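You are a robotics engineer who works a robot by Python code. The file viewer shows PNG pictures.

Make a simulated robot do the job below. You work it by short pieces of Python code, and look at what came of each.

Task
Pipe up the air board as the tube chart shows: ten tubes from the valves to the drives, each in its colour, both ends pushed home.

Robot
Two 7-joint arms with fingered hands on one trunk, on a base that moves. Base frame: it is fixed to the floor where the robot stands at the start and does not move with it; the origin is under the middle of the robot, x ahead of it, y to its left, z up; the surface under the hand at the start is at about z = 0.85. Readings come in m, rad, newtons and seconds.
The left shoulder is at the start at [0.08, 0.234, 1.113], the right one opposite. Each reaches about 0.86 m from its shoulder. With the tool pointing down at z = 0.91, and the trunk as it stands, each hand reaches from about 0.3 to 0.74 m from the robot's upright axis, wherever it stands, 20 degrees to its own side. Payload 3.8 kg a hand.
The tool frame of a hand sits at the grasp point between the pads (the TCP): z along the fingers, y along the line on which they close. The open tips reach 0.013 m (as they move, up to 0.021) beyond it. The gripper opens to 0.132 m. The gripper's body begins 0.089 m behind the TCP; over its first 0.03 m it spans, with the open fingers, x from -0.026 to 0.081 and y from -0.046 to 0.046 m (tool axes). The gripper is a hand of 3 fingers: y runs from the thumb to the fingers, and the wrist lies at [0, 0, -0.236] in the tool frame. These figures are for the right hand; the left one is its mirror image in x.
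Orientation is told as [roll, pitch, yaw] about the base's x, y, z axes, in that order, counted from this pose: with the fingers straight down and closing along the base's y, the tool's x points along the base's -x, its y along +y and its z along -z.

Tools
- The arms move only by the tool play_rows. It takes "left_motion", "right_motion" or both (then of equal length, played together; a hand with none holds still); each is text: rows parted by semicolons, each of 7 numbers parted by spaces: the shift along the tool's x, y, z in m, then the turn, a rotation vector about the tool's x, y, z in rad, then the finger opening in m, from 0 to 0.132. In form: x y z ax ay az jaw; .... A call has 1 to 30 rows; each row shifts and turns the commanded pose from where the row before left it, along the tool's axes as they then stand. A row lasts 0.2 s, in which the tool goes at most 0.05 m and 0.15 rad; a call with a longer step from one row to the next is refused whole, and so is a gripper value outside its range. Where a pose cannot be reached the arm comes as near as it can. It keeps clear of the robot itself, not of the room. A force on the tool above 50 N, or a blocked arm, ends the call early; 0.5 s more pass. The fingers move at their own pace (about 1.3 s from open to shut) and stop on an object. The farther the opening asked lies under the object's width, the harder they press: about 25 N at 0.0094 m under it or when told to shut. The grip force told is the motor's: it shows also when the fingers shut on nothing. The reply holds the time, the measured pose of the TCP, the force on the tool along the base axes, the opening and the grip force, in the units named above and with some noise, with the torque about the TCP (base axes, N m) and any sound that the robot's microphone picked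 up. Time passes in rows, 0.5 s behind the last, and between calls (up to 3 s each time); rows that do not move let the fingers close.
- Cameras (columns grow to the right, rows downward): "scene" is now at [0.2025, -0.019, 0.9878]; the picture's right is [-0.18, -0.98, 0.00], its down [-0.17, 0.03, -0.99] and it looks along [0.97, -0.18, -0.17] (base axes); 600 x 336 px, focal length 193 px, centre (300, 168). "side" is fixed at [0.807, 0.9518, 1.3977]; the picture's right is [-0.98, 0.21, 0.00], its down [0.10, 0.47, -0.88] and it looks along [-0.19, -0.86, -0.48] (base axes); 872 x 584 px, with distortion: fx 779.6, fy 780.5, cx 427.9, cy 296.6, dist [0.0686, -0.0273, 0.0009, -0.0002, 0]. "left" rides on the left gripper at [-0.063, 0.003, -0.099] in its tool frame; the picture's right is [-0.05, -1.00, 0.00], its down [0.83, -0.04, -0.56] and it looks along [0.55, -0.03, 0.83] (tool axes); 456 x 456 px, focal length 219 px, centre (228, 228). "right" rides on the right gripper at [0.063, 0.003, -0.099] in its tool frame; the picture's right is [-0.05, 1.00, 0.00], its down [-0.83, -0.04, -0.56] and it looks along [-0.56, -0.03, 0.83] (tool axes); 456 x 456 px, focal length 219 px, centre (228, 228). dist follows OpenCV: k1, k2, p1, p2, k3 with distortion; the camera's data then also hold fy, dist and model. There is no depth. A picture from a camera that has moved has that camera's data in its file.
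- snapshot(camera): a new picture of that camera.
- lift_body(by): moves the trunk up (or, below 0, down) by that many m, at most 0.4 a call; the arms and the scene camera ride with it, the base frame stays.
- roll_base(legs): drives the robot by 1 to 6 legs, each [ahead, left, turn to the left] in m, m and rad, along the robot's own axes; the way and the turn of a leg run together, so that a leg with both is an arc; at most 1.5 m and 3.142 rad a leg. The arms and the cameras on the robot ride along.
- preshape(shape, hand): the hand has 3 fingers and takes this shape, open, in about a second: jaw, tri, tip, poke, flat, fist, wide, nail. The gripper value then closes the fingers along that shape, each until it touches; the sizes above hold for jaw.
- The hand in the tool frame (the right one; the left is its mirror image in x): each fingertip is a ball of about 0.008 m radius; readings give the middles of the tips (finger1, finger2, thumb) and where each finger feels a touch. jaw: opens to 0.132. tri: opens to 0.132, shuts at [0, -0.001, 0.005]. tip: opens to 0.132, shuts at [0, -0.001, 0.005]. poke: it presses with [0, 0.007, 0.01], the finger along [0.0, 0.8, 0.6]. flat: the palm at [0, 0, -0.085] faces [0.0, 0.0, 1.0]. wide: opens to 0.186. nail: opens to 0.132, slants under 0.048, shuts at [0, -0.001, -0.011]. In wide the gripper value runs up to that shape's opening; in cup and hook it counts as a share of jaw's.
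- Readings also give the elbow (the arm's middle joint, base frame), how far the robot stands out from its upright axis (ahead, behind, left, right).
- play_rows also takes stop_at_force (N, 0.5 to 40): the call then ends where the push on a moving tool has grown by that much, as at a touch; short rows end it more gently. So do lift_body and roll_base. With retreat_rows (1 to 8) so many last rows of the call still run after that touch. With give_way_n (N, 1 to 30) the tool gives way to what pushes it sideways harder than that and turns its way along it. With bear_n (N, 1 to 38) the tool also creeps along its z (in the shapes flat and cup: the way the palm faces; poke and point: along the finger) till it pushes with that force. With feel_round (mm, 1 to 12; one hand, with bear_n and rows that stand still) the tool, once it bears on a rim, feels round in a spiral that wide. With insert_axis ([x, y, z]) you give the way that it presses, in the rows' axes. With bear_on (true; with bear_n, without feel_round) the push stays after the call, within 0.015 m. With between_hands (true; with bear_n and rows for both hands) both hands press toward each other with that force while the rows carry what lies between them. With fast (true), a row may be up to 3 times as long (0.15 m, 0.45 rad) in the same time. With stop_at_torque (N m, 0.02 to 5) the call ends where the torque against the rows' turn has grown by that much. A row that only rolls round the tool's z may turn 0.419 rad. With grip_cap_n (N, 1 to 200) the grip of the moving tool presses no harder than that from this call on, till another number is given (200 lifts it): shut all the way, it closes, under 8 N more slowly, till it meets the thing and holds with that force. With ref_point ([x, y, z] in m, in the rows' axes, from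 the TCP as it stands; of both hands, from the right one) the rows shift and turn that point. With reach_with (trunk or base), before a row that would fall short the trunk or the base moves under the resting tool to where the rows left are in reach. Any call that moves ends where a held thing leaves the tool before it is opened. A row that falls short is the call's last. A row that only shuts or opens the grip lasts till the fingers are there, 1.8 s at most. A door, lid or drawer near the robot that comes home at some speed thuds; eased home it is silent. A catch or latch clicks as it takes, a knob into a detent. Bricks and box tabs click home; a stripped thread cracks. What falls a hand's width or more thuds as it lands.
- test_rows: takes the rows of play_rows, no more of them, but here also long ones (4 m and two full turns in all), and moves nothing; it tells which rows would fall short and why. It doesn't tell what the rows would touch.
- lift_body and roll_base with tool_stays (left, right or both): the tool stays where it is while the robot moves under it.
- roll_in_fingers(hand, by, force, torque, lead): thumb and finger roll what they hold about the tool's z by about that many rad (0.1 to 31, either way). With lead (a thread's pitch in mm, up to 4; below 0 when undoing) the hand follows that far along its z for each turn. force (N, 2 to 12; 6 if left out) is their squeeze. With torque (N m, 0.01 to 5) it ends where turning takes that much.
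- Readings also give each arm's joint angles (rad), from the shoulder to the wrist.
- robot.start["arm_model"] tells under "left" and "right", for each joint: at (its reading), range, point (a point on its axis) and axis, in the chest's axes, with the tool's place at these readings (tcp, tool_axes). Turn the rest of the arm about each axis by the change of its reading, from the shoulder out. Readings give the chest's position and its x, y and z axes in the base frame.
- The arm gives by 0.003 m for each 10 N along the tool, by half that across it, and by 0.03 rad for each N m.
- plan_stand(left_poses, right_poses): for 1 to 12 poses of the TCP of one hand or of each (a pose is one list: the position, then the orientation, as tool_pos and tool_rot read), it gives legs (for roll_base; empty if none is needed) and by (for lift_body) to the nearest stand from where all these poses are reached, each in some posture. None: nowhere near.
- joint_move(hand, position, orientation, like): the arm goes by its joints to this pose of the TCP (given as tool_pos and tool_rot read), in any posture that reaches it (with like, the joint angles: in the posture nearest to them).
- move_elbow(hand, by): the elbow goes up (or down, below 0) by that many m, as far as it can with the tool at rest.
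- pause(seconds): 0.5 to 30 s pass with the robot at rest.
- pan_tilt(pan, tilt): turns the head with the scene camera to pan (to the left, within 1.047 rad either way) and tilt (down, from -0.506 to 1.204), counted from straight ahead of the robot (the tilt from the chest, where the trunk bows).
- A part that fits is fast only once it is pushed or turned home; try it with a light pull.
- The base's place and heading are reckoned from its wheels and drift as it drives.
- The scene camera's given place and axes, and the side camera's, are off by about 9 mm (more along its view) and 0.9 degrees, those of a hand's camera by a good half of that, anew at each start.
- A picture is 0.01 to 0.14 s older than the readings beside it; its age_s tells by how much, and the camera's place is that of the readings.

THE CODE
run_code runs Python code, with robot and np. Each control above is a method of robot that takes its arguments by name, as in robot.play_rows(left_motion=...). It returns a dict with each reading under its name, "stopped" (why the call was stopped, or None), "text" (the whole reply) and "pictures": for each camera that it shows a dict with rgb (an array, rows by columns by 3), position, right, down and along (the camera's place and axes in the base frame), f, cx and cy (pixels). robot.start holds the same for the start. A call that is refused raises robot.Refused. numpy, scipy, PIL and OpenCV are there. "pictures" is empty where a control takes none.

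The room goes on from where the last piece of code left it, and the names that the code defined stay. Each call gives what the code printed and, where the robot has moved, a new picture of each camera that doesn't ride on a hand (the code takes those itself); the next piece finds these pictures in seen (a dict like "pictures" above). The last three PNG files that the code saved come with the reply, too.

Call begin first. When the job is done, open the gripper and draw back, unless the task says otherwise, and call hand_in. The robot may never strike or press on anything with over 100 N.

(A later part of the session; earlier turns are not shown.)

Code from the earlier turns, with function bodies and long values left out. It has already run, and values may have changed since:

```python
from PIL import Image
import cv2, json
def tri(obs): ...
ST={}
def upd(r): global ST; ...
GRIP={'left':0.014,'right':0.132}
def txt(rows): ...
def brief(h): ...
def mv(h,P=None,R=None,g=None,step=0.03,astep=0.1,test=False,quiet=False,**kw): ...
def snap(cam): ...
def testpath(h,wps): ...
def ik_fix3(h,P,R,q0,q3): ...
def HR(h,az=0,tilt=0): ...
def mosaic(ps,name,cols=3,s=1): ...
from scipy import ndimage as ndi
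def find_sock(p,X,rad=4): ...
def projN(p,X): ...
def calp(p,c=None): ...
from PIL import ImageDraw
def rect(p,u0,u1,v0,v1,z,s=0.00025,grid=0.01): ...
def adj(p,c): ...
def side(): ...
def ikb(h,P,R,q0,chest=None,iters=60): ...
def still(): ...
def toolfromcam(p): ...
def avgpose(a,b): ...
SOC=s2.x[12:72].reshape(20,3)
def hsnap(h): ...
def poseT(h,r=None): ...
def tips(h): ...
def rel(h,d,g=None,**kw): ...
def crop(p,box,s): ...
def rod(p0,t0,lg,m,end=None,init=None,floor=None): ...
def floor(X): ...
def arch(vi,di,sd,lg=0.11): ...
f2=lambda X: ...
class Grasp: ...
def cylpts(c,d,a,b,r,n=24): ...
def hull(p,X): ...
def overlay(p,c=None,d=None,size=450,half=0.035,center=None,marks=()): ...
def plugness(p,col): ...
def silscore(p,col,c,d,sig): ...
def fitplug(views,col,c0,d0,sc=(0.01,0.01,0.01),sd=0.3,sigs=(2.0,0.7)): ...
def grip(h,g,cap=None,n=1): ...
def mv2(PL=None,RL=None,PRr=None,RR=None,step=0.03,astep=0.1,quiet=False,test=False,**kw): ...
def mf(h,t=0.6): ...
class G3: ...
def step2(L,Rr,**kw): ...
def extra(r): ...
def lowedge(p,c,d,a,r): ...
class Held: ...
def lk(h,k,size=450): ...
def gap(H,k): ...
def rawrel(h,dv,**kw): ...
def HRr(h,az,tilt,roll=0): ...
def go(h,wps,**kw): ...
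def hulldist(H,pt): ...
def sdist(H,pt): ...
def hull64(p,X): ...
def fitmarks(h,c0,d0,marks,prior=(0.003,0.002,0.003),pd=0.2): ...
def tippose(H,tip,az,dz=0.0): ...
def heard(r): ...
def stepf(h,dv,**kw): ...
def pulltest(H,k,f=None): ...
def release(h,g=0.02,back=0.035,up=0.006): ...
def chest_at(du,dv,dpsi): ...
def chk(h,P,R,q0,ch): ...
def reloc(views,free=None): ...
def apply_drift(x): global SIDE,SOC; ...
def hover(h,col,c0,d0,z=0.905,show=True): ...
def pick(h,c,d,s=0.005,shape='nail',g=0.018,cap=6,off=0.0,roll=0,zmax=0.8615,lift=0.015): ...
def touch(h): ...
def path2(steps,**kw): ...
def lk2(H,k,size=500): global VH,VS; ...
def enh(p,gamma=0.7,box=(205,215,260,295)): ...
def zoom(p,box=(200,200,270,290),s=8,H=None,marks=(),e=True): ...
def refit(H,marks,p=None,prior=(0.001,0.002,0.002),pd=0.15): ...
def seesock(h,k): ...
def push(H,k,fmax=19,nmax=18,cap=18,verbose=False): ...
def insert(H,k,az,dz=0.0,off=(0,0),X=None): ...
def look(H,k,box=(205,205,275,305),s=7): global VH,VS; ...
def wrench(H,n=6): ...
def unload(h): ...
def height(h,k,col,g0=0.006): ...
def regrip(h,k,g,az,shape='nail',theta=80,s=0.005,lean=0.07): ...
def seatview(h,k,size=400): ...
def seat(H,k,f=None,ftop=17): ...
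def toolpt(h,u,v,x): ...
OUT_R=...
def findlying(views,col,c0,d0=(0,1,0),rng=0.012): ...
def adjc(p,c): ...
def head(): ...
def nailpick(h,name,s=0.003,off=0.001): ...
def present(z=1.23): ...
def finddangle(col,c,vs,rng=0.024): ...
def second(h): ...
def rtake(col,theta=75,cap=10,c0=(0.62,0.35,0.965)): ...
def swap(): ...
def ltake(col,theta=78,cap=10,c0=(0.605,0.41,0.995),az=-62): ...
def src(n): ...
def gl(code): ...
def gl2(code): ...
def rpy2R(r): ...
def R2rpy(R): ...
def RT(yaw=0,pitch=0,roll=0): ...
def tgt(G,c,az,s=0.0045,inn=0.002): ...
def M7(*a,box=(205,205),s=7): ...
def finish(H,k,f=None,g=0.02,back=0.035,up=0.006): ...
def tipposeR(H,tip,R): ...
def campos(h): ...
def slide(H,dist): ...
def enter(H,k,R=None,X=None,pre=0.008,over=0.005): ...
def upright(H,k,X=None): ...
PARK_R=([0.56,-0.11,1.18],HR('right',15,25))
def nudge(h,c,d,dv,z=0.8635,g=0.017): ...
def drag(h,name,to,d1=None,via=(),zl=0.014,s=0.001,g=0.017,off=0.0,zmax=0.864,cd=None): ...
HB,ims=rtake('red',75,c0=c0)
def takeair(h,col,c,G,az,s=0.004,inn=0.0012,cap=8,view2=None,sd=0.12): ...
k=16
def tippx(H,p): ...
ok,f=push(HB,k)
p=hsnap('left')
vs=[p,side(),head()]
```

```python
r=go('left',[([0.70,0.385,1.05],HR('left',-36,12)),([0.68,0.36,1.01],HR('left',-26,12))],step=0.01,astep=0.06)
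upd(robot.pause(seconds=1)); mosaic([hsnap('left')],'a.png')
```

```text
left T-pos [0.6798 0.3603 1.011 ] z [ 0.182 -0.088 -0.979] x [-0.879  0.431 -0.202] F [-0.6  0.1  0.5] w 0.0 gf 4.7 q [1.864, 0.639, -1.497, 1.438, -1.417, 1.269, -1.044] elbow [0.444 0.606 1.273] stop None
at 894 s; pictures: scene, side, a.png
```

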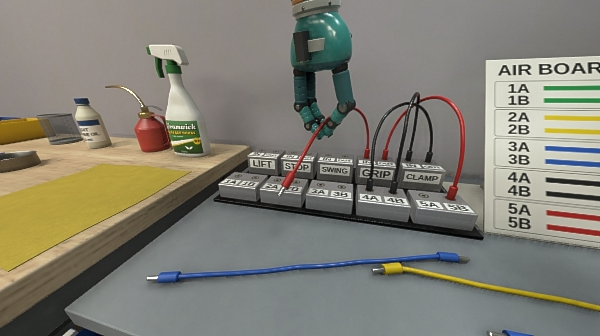

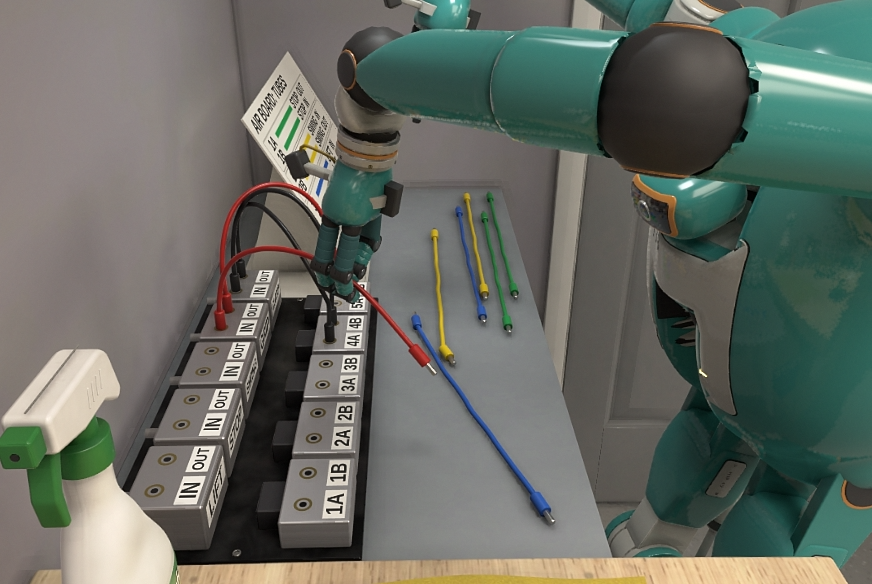

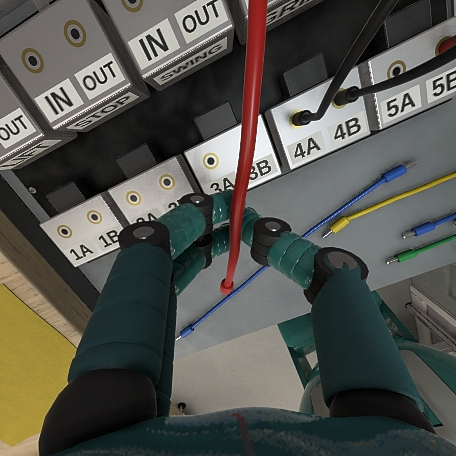

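```python
r=go('left',[([0.665,0.36,0.965],HR('left',-26,18)),([0.66,0.36,0.925],HR('left',-26,22))],step=0.008,astep=0.06)
upd(robot.pause(seconds=1.5)); mosaic([hsnap('left')],'a.png')
```

```text
! ['stopped in row 10 (left hand): the held thing left the tool; the commanded pose is now the measured one']
left T-pos [0.664  0.3599 0.9538] z [ 0.294 -0.138 -0.946] x [-0.849  0.416 -0.325] F [-0.5  0.4 -0.5] w 0.0 gf 6.5 q [1.796, 0.712, -1.585, 1.672, -1.634, 1.045, -0.84] elbow [0.435 0.637 1.25 ] stop stopped in row 10 (left hand): the held thing left the tool; the commanded pose is now the measured one
at 898 s; pictures: scene, side, a.png
```

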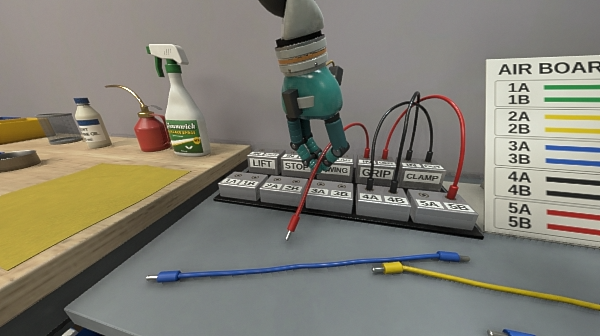

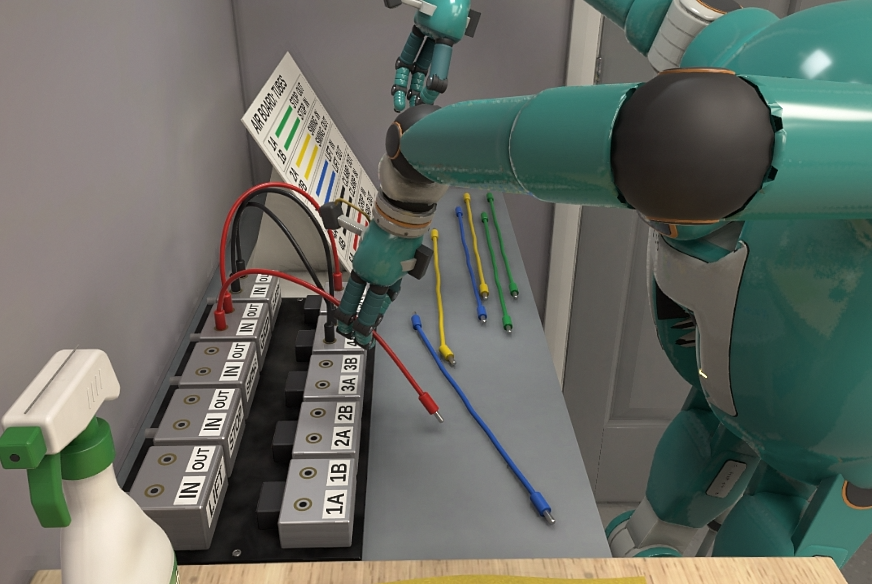

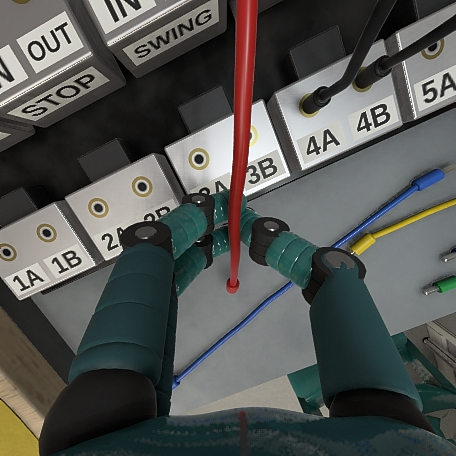

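```python
grip('left',0.04,200,5)
P,R=poseT('left'); r=go('left',[(P-R[:,2]*0.06,R)],step=0.012)
r=go('left',[([0.585,0.385,0.97],HR('left',-24,35))],step=0.02); upd(robot.pause(seconds=1))
vs=[hsnap('left'),side(),head()]
A=tri([(vs[1],428,402),(vs[2],293,223)])[0]; Bp=tri([(vs[1],442,421),(vs[2],287,239)])[0]; d0=(Bp-A)/np.linalg.norm(Bp-A); print(A,Bp,d0)
c,d,scs=fitplug(vs,'red',A,d0,sc=(0.01,0.01,0.01),sd=0.3,sigs=(2,1.2,0.7)); print(c,d,scs)
mosaic([overlay(p,c,d,400,0.04) for p in vs],'a.png')
```

```text
grip left w 0.0404 gf 0.0 touch None tips [[-0.0117, 0.0275, 0.0049], [0.0117, 0.0271, 0.0053], [-0.0003, -0.0287, 0.0041]]
left T-pos [0.6451 0.3669 1.0096] z [ 0.293 -0.137 -0.946] x [-0.85   0.416 -0.324] F [ 0.2 -0.5 -1. ] w 0.0404 gf 0.0 q [1.871, 0.796, -1.525, 1.758, -1.553, 1.126, -0.84] elbow [0.421 0.652 1.284] stop None
left T-pos [0.585  0.3853 0.9697] z [ 0.529 -0.236 -0.815] x [-0.747  0.325 -0.58 ] F [-0.8 -0.5  0.5] w 0.0404 gf 0.0 q [1.731, 1.004, -1.593, 2.257, -2.187, 0.977, -0.302] elbow [0.382 0.713 1.256] stop None
[0.5903 0.3899 0.881 ] [0.5752 0.3959 0.8605] [-0.5749  0.2297 -0.7853]
[0.5862 0.396  0.8677] [-0.6954  0.3595 -0.6223] [0.54, 0.53, 0.54]
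at 903 s; pictures: scene, side, a.png
```

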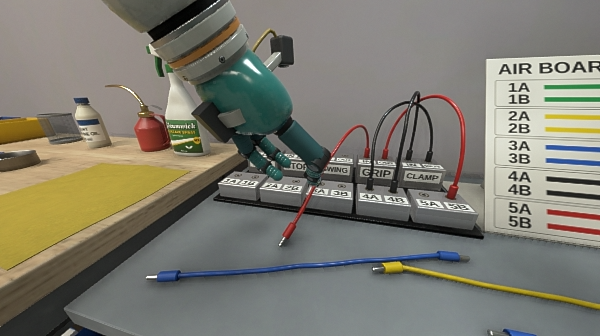

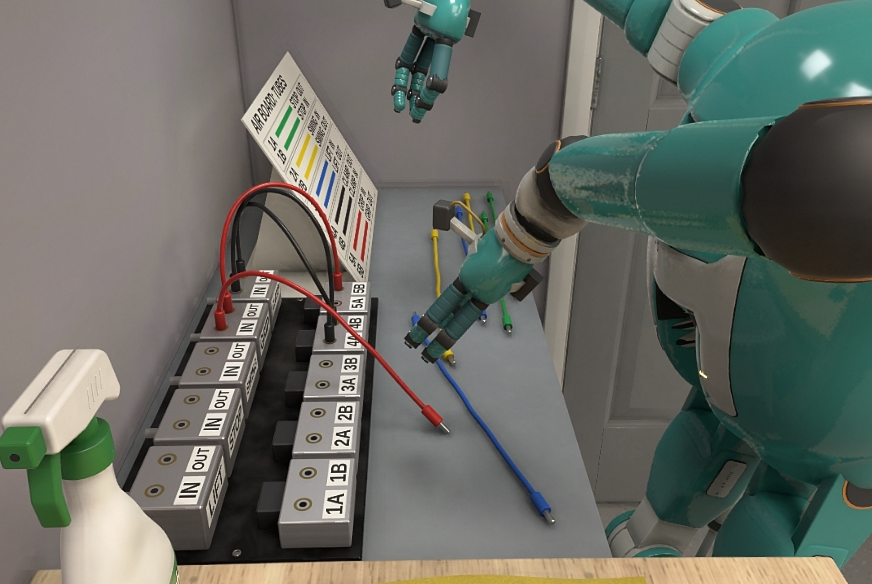

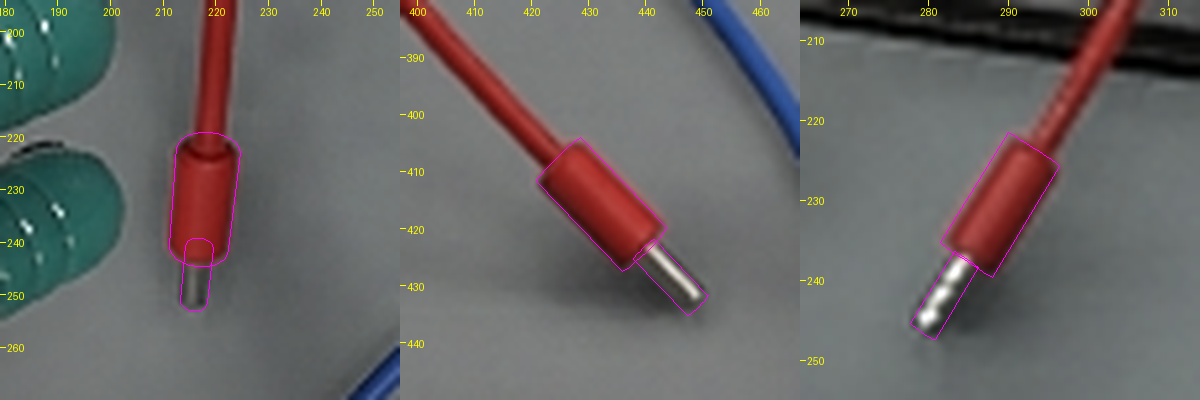

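```python
def takefix(h,col,c,d,G,az,s=0.004,inn=0.0005,cap=10,g=0.024):
    def tgt(c,d):
        P,R=G.pose(c-d*s,az,d); return P+R[:,2]*inn,R
    P,R=tgt(c,d); GRIP[h]=g; r=go(h,[(P-R[:,2]*0.03,R)],step=0.015)
    if r is None: return None,[]
    upd(robot.pause(seconds=0.5)); vs=[hsnap(h),second(h)]
    c,d,scs=fitplug(vs,col,c,d,sc=(0.003,0.003,0.002),sd=0.08,sigs=(1.0,0.7)); print('  near',c,d,scs); ims=[overlay(p,c,d,300,0.03) for p in vs]
    if min(scs)<0.2: return None,ims
    P,R=tgt(c,d); mv(h,P,R,step=0.005,stop_at_force=3,quiet=True); upd(robot.pause(seconds=0.5)); p=hsnap(h); ims.append(overlay(p,c,d,300,0.03))
    Pn,Rn=poseT(h); print('  in tool',Rn.T@(c-Pn),Rn.T@d,'tips z',tips(h)[:,2],extra(ST))
    grip(h,0.016,None,1); grip(h,0.0,5,3); grip(h,0,cap,3)
    H=Held(h,G.M+G.d*s+[0,0.001,0],G.d); c,d=H.world(); t=touch(h)
    return (H if t and all(x is not None for x in t) else None),ims+[overlay(hsnap(h),c,d,300,0.03)]
HA,ims=takefix('left','red',c,d,G3('left',80),np.degrees(np.arctan2(-d[1],-d[0]))); mosaic(ims,'a.png',cols=4)
```

```text
left T-pos [0.5758 0.4043 0.9024] z [ 0.424 -0.216 -0.879] x [-0.781  0.403 -0.476] F [-0.5 -0.9  0.6] w 0.023 gf 0.1 q [1.655, 0.974, -1.693, 2.171, -2.168, 0.897, -0.443] elbow [0.387 0.714 1.228] stop None
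  near [0.5864 0.3962 0.8673] [-0.6886  0.3535 -0.6331] [0.54, 0.35]
  in tool [ 0.0016 -0.0009  0.0042] [ 0.9842 -0.008   0.1769] tips z [0.8716 0.8608 0.8679] []
  grip left w 0.0159 gf 0.1 touch None tips [[-0.0123, 0.0163, 0.0057], [0.0127, 0.0159, 0.0063], [0.0002, -0.0174, 0.0032]]
  grip left w 0.008 gf 5.5 touch [[-0.0079, 0.0075, 0.0034], [0.0104, 0.0048, 0.0058], [0.0017, -0.0053, 0.0046]] tips [[-0.0117, 0.0126, 0.0051], [0.0122, 0.0116, 0.0058], [0.0001, -0.0129, 0.0039]]
  grip left w 0.0075 gf 9.7 touch [[-0.0078, 0.0068, 0.0037], [0.0114, 0.0051, 0.0049], [0.001, -0.0062, 0.0041]] tips [[-0.0117, 0.0126, 0.0051], [0.012, 0.0106, 0.0064], [-0.0002, -0.0116, 0.0039]]
at 911 s; pictures: scene, side, a.png
```

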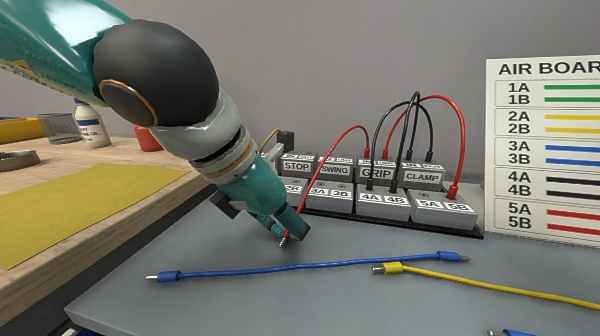

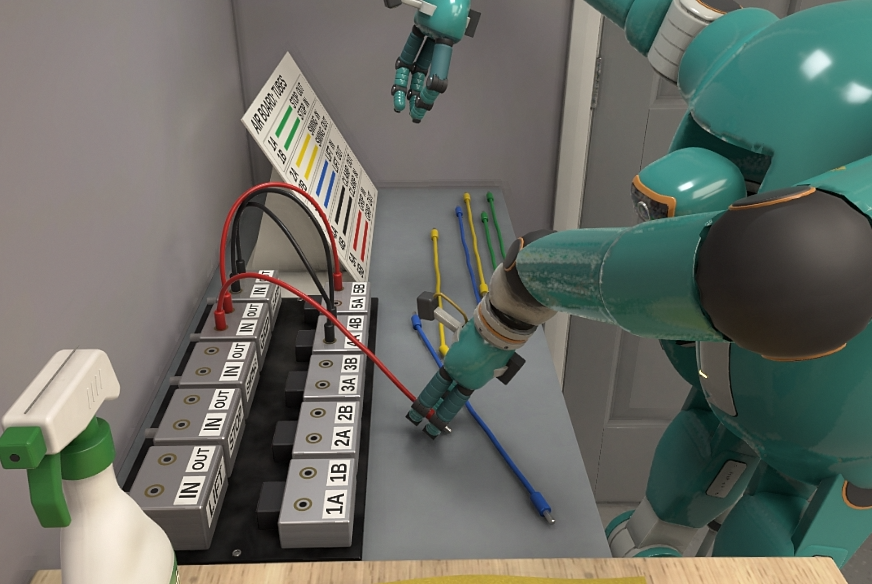

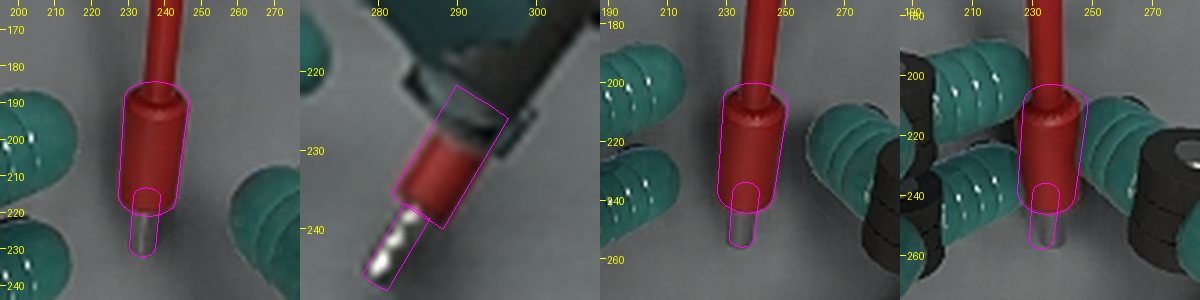

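```python
grip('left',0.018,200,2); R=poseT('left')[1]; rawrel('left',-R[:,0]*0.002); grip('left',0.0,5,3); grip('left',0,10,3)
VH=hsnap('left'); mosaic([zoom(VH,(205,195,275,285),7,H=HA)],'a.png')
```

```text
grip left w 0.0197 gf 0.0 touch None tips [[-0.0125, 0.0172, 0.0046], [0.0121, 0.0176, 0.0053], [-0.0002, -0.0185, 0.004]]
  grip left w 0.0077 gf 3.6 touch [[-0.0062, 0.0031, 0.0034], [0.0119, 0.0059, 0.0052], [0.0008, -0.0081, 0.0043]] tips [[-0.0121, 0.0073, 0.006], [0.0122, 0.012, 0.0047], [-0.0002, -0.0151, 0.0049]]
  grip left w 0.0079 gf 7.4 touch [[-0.0065, 0.0034, 0.004], [0.0112, 0.0057, 0.0049], [-0.0006, -0.0067, 0.0039]] tips [[-0.0119, 0.0064, 0.0046], [0.0122, 0.012, 0.0047], [0.0002, -0.0137, 0.004]]
at 915 s; pictures: scene, side, a.png
```

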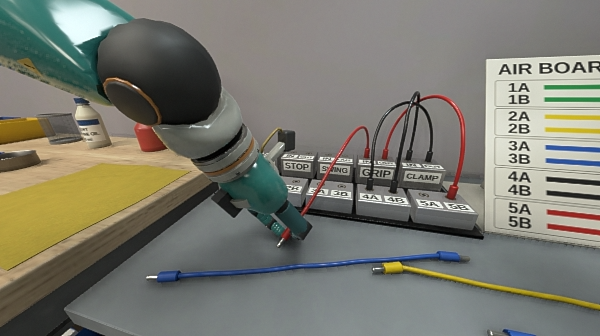

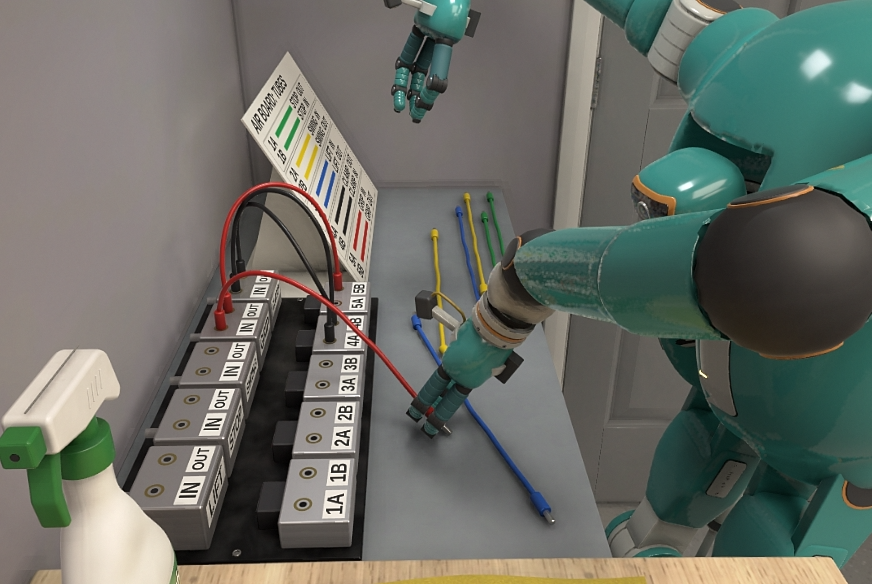

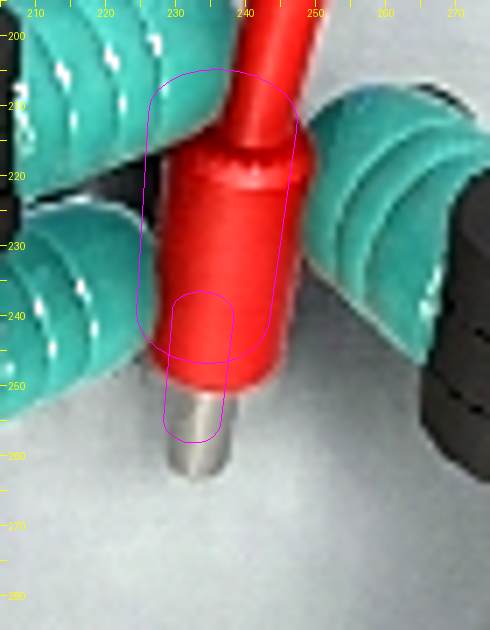

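```python
refit(HA,M7(('s',215,393),('s',151,350),('s',283,350),('s',165,150),('s',317,155),('p',166,440),('p',197,480),('p',231,440),box=(205,195),s=7),prior=(0.002,0.002,0.001),pd=0.15)
r=go('right',[PARK_R]); k=8; az=-5
wps=[([0.61,0.375,0.95],HR('left',-22,33)),([0.65,0.33,1.05],HR('left',-15,22)),([0.675,0.25,1.09],HR('left',0,20)),([0.675,0.19,1.06],HR('left',8,30)),([0.675,0.183,0.99],HR('left',0,55)),tippose(HA,SOC[k]+[-0.02,0,0.04],az),tippose(HA,SOC[k]+[0,0,0.016],az)]
print(testpath('left',wps+[tippose(HA,SOC[k]+[0,0,-0.022],az)])[:200])
r=go('left',wps[:5],step=0.015,astep=0.07); print(touch('left'))
mosaic([hsnap('left')['rgb'],zoom(hsnap('left'),(205,195,275,285),5,H=HA)],'a.png')
```

```text
held c [ 0.006  -0.0014  0.0045] d [0.9951 0.0329 0.0936] res [ 0.9 -0.7 -1.  -0.5  0.2  0.5 -0.6  0.7  0.7  0.3  1.2  0.   0.4]
right T-pos [ 0.5589 -0.1114  1.1807] z [ 0.403  0.11  -0.909] x [0.878 0.235 0.417] F [ 0.9  0.8 -1. ] w 0.0205 gf 0.2 q [1.887, 2.243, -1.262, 2.164, -1.187, 1.491, -1.241] elbow [ 0.224 -0.274  1.283] stop None
every row is in reach
left fingertips at the last pose, as now bent (base frame): [[0.741, 0.04, 0.914], [0.739, 0.044, 0.89], [0.733, 0.02, 0.903]]
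left T-pos [0.6758 0.1829 0.9917] z [ 0.823  0.002 -0.568] x [-0.568 -0.005 -0.823] F [-0.7  0.7 -0.5] w 0.0079 gf 6.7 q [2.107, 0.134, -1.817, 1.644, -2.293, 1.237, 0.527] elbow [0.453 0.434 1.289] stop None
[[-0.0059, 0.0038, 0.0037], [0.0126, 0.0054, 0.0038], [-0.0001, -0.0072, 0.0035]]
at 924 s; pictures: scene, side, a.png
```

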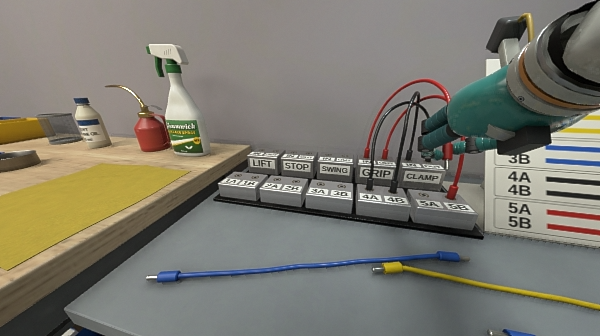

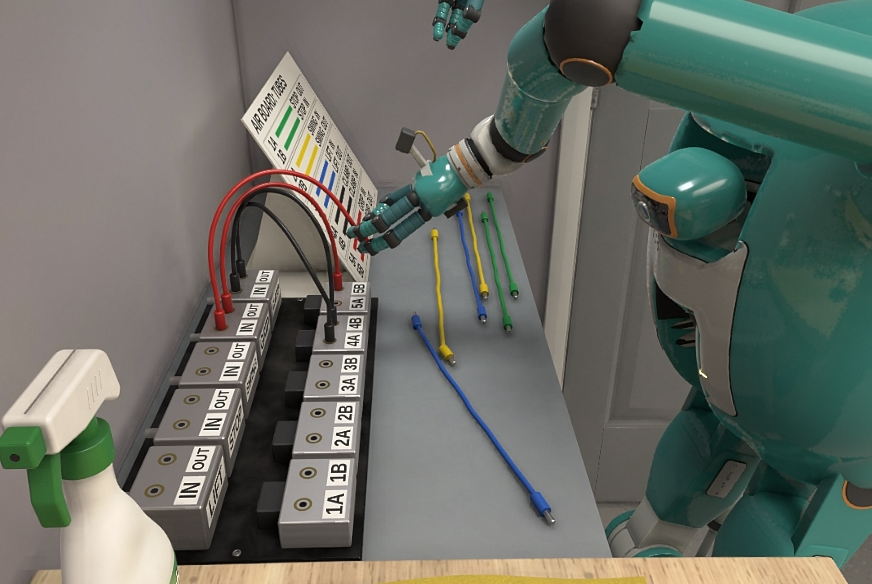

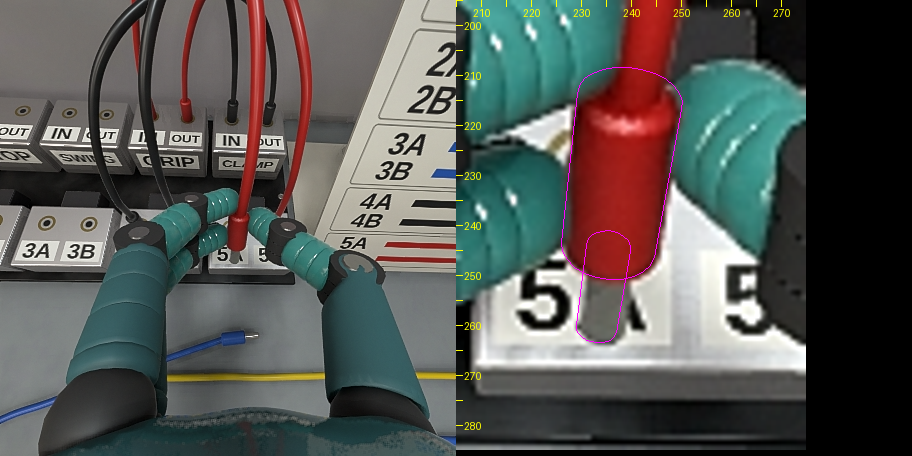

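```python
def ringfit(p,X0,H=None,rng=0.004):
    a=p['rgb'].astype(float); yel=((a[...,0]+a[...,1])/2-a[...,2])/(a.mean(-1)+20); yel=np.clip(yel,-0.05,0.5)
    ok=np.ones(yel.shape,np.uint8)
    if H is not None:
        P,R=p['tool']; c,d=P+R@H.M,R@H.d
        for Xc in(cylpts(c,d,-0.03,0.012,0.0068),cylpts(c,d,0.012,0.0275,0.0034)): cv2.fillPoly(ok,[np.round(hull(p,Xc)-0.5).astype(np.int32)],0)
    ok[ndi.binary_dilation((a[...,1]-a[...,0])>12)]=0
    th=np.linspace(0,2*np.pi,48,endpoint=False); U=np.c_[np.cos(th),np.sin(th),0*th]
    def sc(X):
        v=[];m=np.ones(48,bool)
        for rad in(0.0046,0.0068,0.0092):
            uv=projN(p,X+U*rad); v.append(ndi.map_coordinates(yel,[uv[:,1]-0.5,uv[:,0]-0.5],order=1,mode='nearest')); m&=ndi.map_coordinates(ok,[uv[:,1]-0.5,uv[:,0]-0.5],order=0,mode='nearest')>0
        return ((v[1]-np.maximum(v[0],v[2]))*m).sum()/max(m.sum(),16)
    X=np.array(X0,float)
    for rr,st in((rng,0.0008),(0.0008,0.0002)):
        g=np.arange(-rr,rr+1e-9,st); s,dx,dy=max((sc(X+[x,y,0]),x,y) for x in g for y in g); X=X+[dx,dy,0]
    return X,s
def rows_along(h,dv,step,R=None,tail=0):
    R=poseT(h)[1] if R is None else R; n=max(1,int(np.ceil(np.linalg.norm(dv)/step)))
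    return txt([np.r_[R.T@np.array(dv)/n,0,0,0,GRIP[h]]]*n+[np.r_[np.zeros(6),GRIP[h]]]*tail)
def play(h,dv,step=0.004,tail=0,**kw): return upd(robot.play_rows(**{h+'_motion':rows_along(h,dv,step,tail=tail)},**kw))
def aim(H,k,pres=(0.009,0.004)):
    "put the pin's tip on the camera ray through the socket, `pre` short of it"
    h=H.h; t=H.M+H.d*0.027; rt=t-campos(h); rt/=np.linalg.norm(rt); X=SOC[k].copy(); ims=[]
    for pre in list(pres)+[None]:
        p=hsnap(h); P,R=p['tool']; X,s=ringfit(p,X,H); T=P+R@t; r=R@rt
        e=X-T; along=e@r; print('  ring %.2f off'%s,(X-SOC[k])[:2],'along %.4f across'%along,(e-r*along).round(4))
        if pre is None or s<0.08: break
        play(h,e-r*pre,0.004,tail=2,stop_at_force=2.5)
        if ST['stopped']: print('  touched'); 
    return X,r,e,s,zoom(p,(205,200,275,290),6,H=H,marks=[X])
r=go('left',wps[5:],step=0.01,astep=0.06); upd(robot.pause(seconds=0.5)); im0=zoom(hsnap('left'),(205,200,275,290),6,H=HA,marks=[SOC[k]])
X,rr,e,s,im=aim(HA,k); mosaic([im0,im,hsnap('left')['rgb']],'a.png'); print(touch('left'))
```

```text
left T-pos [0.7085 0.1838 0.9392] z [ 0.991 -0.089 -0.099] x [-0.101 -0.026 -0.995] F [ 0.1  0.3 -0.1] w 0.0079 gf 6.5 q [1.946, -0.126, -2.201, 1.466, -2.848, 1.449, 1.0] elbow [0.449 0.381 1.207] stop None
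  ring 0.33 off [-0.0004 -0.0004] along 0.0126 across [-0.0057  0.0011 -0.0054]
  ring 0.33 off [ 0.    -0.001] along 0.0081 across [-0.0013 -0.0002 -0.0011]
  ring 0.34 off [-0.0002 -0.001 ] along 0.0031 across [0.0004 0.0007 0.0002]
[[-0.0066, 0.0033, 0.0039], [0.0123, 0.0047, 0.0032], [0.0002, -0.0068, 0.0026]]
at 930 s; pictures: scene, side, a.png
```

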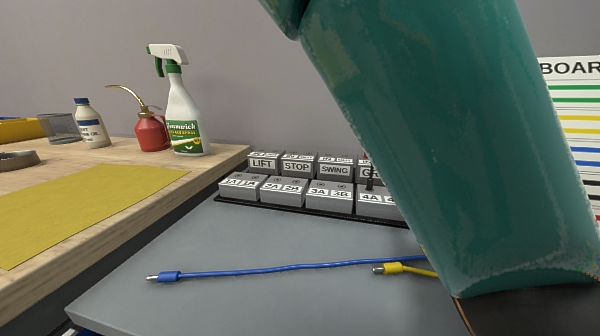

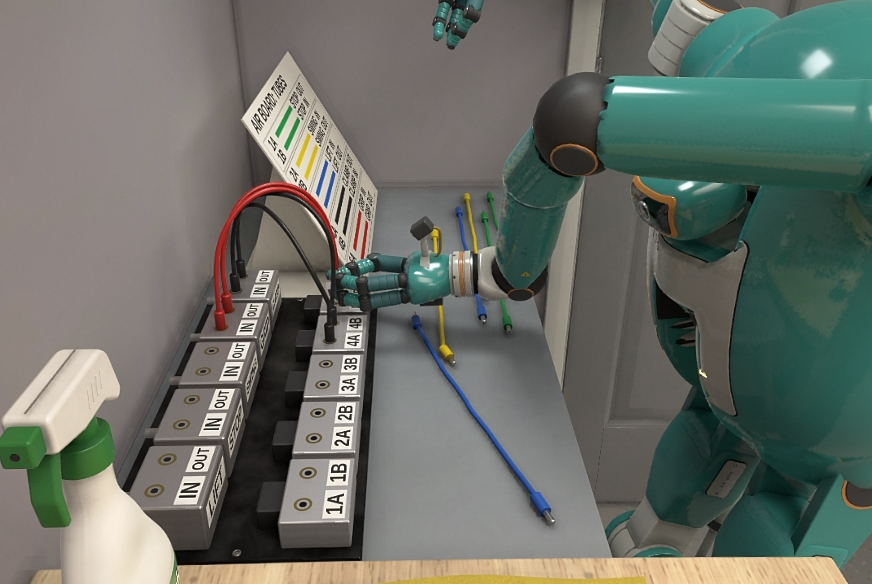

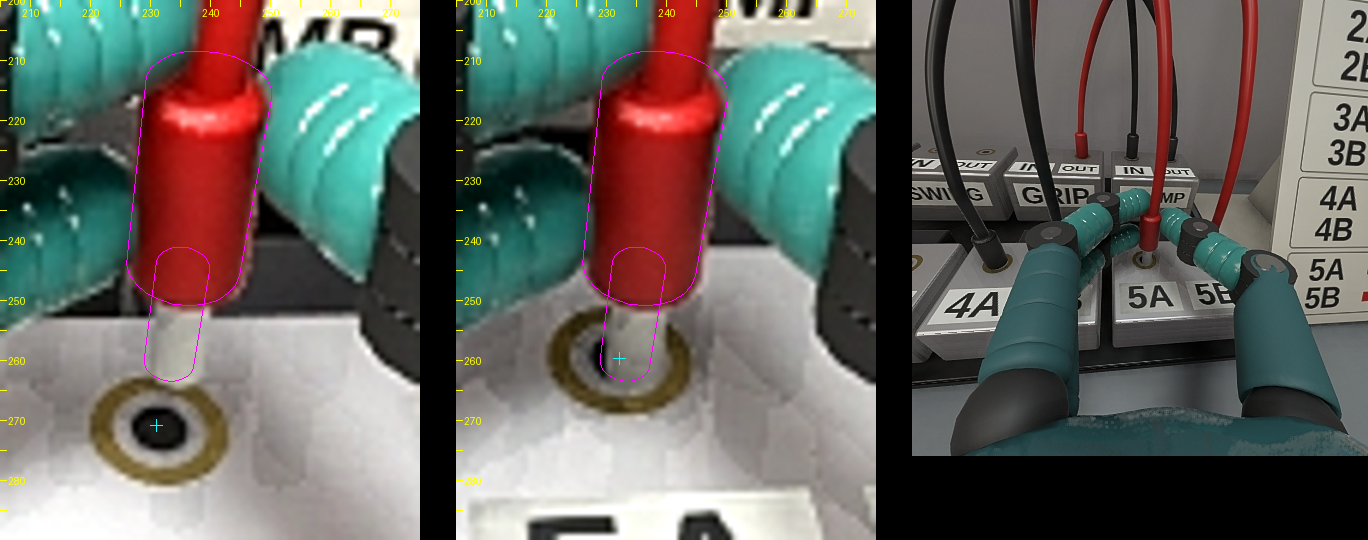

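```python
VH=hsnap('left')
refit(HA,M7(('s',190,312),('s',131,270),('s',248,270),('s',146,105),('s',270,110),('p',152,350),('p',178,390),('p',208,350),box=(205,200),s=6),prior=(0.001,0.002,0.001),pd=0.15)
def dive(H,k,X,r,e,over=0.001):
    h=H.h; play(h,e+r*over,0.001,stop_at_force=1.5); s1=ST['stopped'] is not None
    play(h,[0,0,-0.005],0.001,stop_at_force=2.5); f=mf(h); print('  dive: touched',s1,'gap %.4f'%gap(H,k),f.round(1))
    return gap(H,k)<0.0128
X,rr,e,s,im=aim(HA,k,pres=(0.003,))
ok=dive(HA,k,X,rr,e)
mosaic([im,zoom(hsnap('left'),(205,200,275,290),6,H=HA,marks=[X])],'a.png')
```

```text
held c [ 0.0063 -0.0018  0.0042] d [0.9978 0.0111 0.0659] res [ 0.3 -0.2 -0.3 -0.2 -0.1  0.2  0.3  0.3 -0.4 -0.4  0.8 -0.2  0.8]
  ring 0.33 off [ 0.    -0.001] along 0.0037 across [0.0014 0.0016 0.0009]
  ring 0.34 off [ 0.0002 -0.0008] along 0.0042 across [-0.0001  0.     -0.0001]
  dive: touched False gap 0.0100 [ 0.3 -0.5  2.7]
at 934 s; pictures: scene, side, a.png
```

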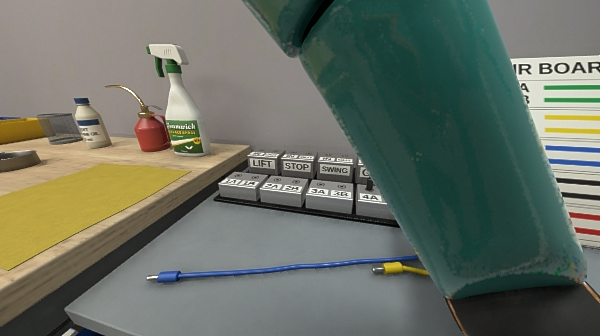

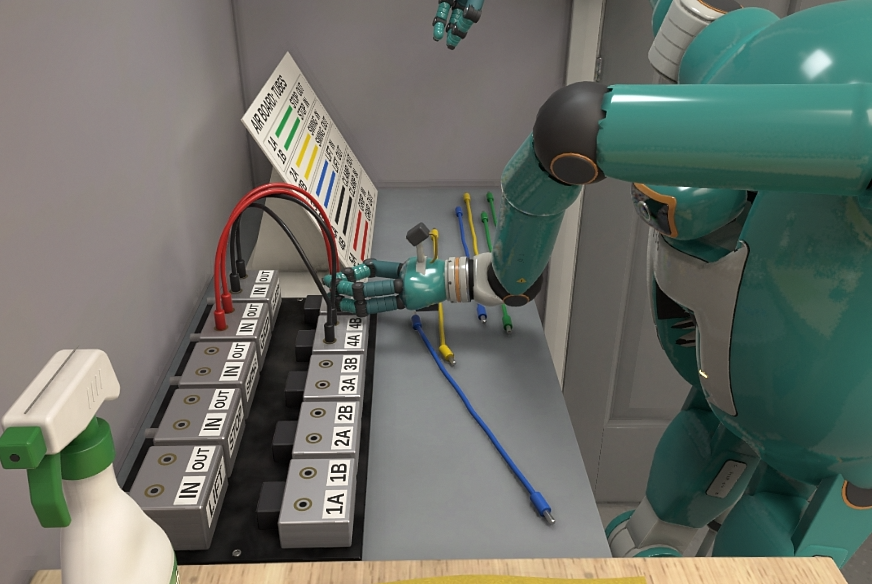

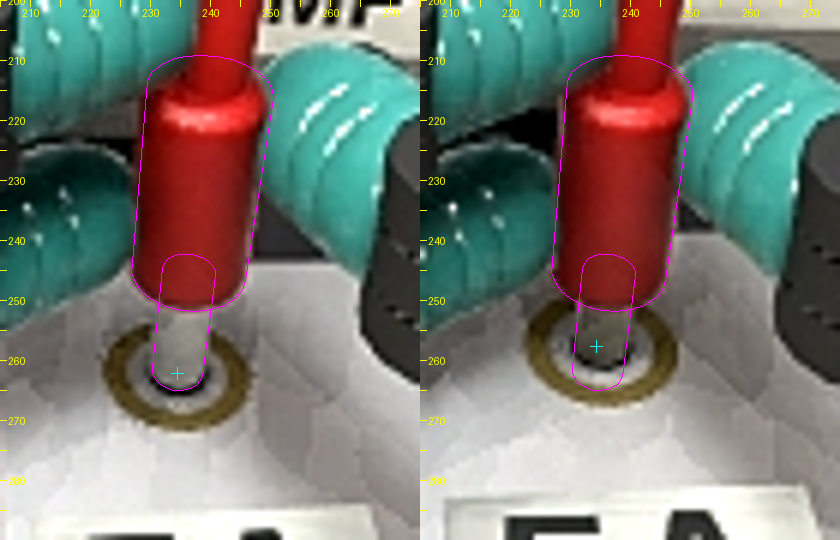

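```python
ok,f=push(HA,k)
if ok: finish(HA,k,f,g=0.0155,back=0.03); mosaic([seatview('left',k),hsnap('left')['rgb']],'a.png')
else: look(HA,k)
```

```text
['heard: snap']
  push (gap mm:N) 8.1:5 5.1:4 4.2:9 3.9:11 2.4:14 0.2:13 -0.5:16 [-0.1 -0.1 15.9] [[-0.0074, 0.0019, 0.0046], [0.0134, 0.0079, 0.003], [-0.0007, -0.0073, 0.0027]]
  pull [ 1.  -0.8 -4.8] rise 0.0005
  seat -0.4:6 -0.3:11 -0.6:14 [[-0.0074, 0.0023, 0.0054], [0.0126, 0.0086, 0.0029], [0.0003, -0.0077, 0.0026]]
left T-pos [0.6819 0.185  0.9187] z [ 0.991 -0.088 -0.099] x [-0.102 -0.026 -0.994] F [-0.1  1.1 -0.1] w 0.0155 gf 0.0 q [1.929, -0.168, -2.234, 1.51, -2.838, 1.524, 1.049] elbow [0.443 0.368 1.194] stop None
at 952 s; pictures: scene, side, a.png
```

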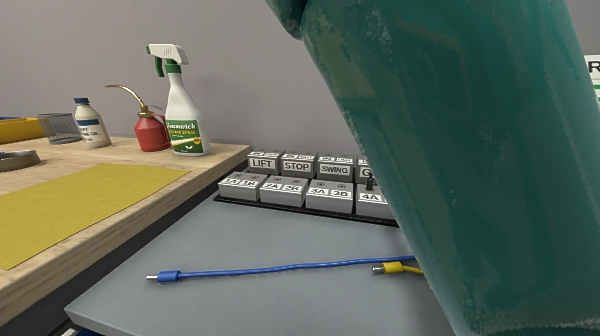

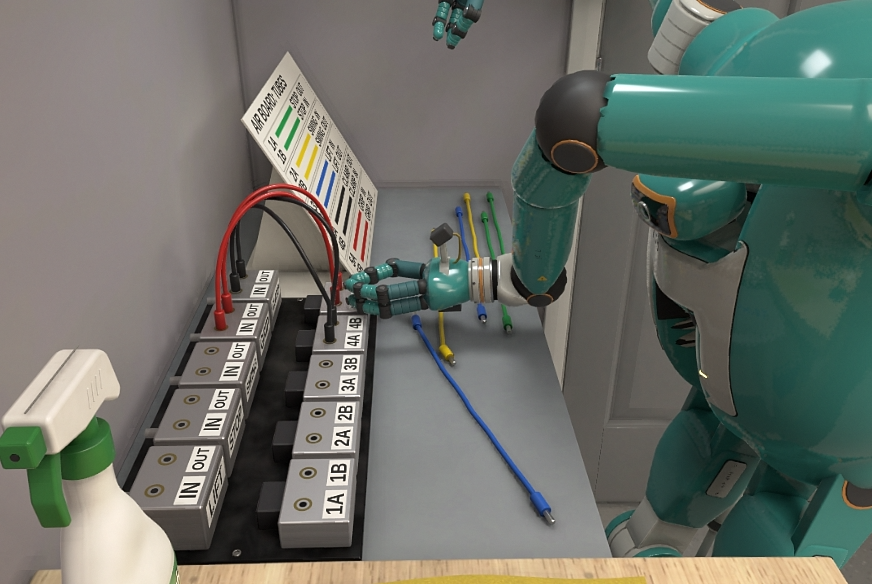

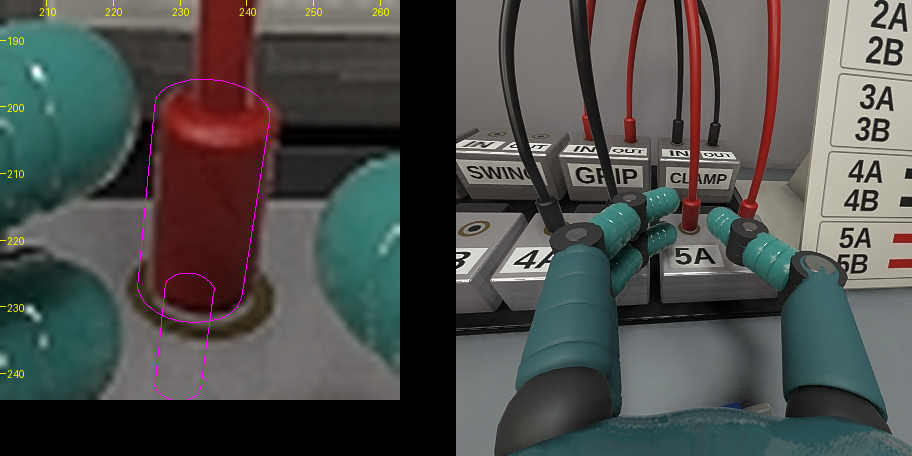

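```python
def repress(h,k,az,theta=80,s=0.0075,g0=0.0012,ftop=15,gopen=0.0155,X=None):
    X=SOC[k] if X is None else X
    G=G3(h,theta); H=Held(h,G.M+G.d*s+[0,0.0005,0],G.d); P,R=H.pose(X+[0,0,0.012+g0],az)
    if go(h,[(P-R[:,2]*0.02,R)],step=0.01,astep=0.05) is None: return
    mv(h,P,R,step=0.004,quiet=True,stop_at_force=3); print(extra(ST),P-poseT(h)[0],'tips z',tips(h)[:,2])
    grip(h,0,6,3); H.setworld(X+[0,0,0.012+g0],np.array([0,0,-1.])); p1=hsnap(h)
    seat(H,k,ftop=ftop); p2=hsnap(h); print('tips z',tips(h)[:,2]); unload(h); release(h,gopen,0.03,0.004)
    return [zoom(p1,(205,200,275,270),6),zoom(p2,(205,200,275,270),6),seatview(h,k,420)]
ims=repress('left',k,-5,X=SOC[k]+[0.0003,-0.001,0]); mosaic(ims,'a.png')
```

```text
left T-pos [0.6897 0.1842 0.9156] z [ 0.982 -0.09  -0.168] x [-0.167  0.015 -0.986] F [ 0.1 -0.4  0.2] w 0.0155 gf 0.0 q [1.955, -0.143, -2.213, 1.51, -2.798, 1.436, 0.99] elbow [0.451 0.374 1.202] stop None
[] [-0.0011 -0.0008  0.0012] tips z [0.922  0.8982 0.9104]
  grip left w 0.0049 gf 6.0 touch [None, [0.0125, 0.0053, 0.0061], [0.0005, -0.0072, 0.0032]] tips [[-0.0118, 0.006, 0.0062], [0.012, 0.0106, 0.0055], [0.0001, -0.0149, 0.0045]]
  seat 1.4:5 1.4:9 0.2:13 -0.1:13 -0.5:16 [[-0.0063, 0.0026, 0.0048], [0.0118, 0.0057, 0.0047], [0.0006, -0.0057, 0.0032]]
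tips z [0.9205 0.8968 0.9089]
left T-pos [0.6803 0.1857 0.9178] z [ 0.981 -0.079 -0.178] x [-0.177  0.018 -0.984] F [-0.3  0.3 -0.5] w 0.0164 gf 0.1 q [1.969, -0.143, -2.201, 1.543, -2.773, 1.459, 0.99] elbow [0.448 0.374 1.207] stop None
at 966 s; pictures: scene, side, a.png
```

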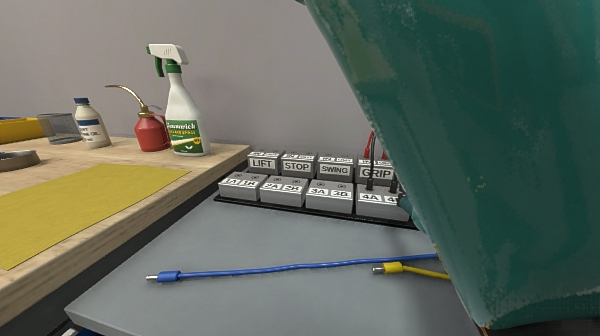

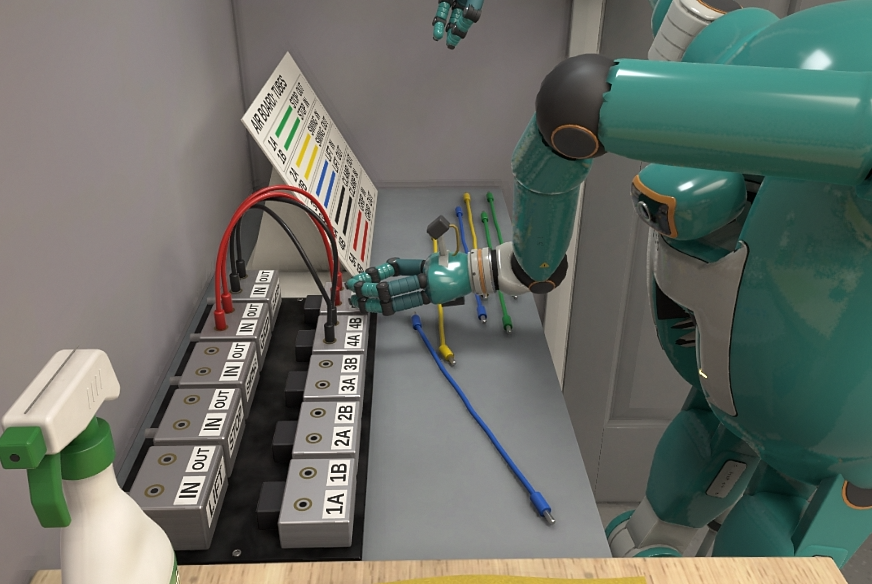

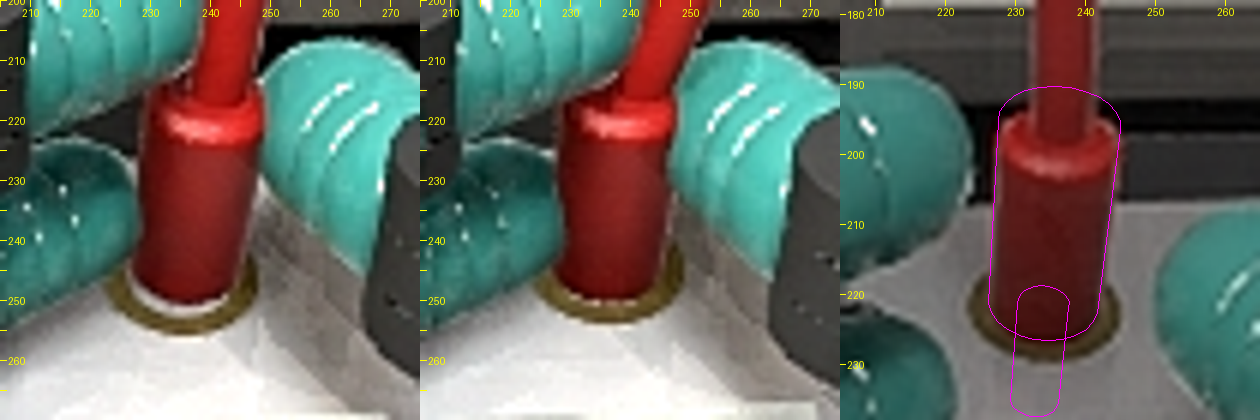

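```python
r=go('left',[([0.655,0.187,0.935],HR('left',-5,78)),([0.655,0.255,0.94],HR('left',-5,76))],step=0.012,astep=0.06); upd(robot.pause(seconds=0.5))
p=hsnap('left')
def socz(p,k,size=330,half=0.02):
    cc=projN(p,SOC[k]+[0,0,0.008])[0]; dist=(SOC[k]-p['position'])@p['along']; hw=int(max(12,half*p['f']/dist)); box=(int(cc[0])-hw,int(cc[1])-hw,int(cc[0])+hw,int(cc[1])+hw)
    a=np.array(Image.fromarray(p['rgb']).crop(box)).astype(float); a=255*np.clip(a/np.percentile(a,99),0,1)**0.8
    im=Image.fromarray(a.astype(np.uint8)).resize((size,size),Image.BICUBIC); ImageDraw.Draw(im).text((4,4),str(k),fill='yellow'); return np.array(im)
mosaic([socz(p,k_) for k_ in(6,7,8,16,17,18,19)]+[np.array(Image.fromarray(p['rgb']).resize((330,330)))],'a.png',cols=4)
```

```text
left T-pos [0.6552 0.2528 0.9386] z [ 0.967 -0.091 -0.238] x [-0.238  0.018 -0.971] F [ 0.6 -0.3  0.1] w 0.0164 gf 0.1 q [2.054, 0.049, -2.224, 1.878, -2.817, 1.508, 1.08] elbow [0.456 0.419 1.256] stop None
at 969 s; pictures: scene, side, a.png
```

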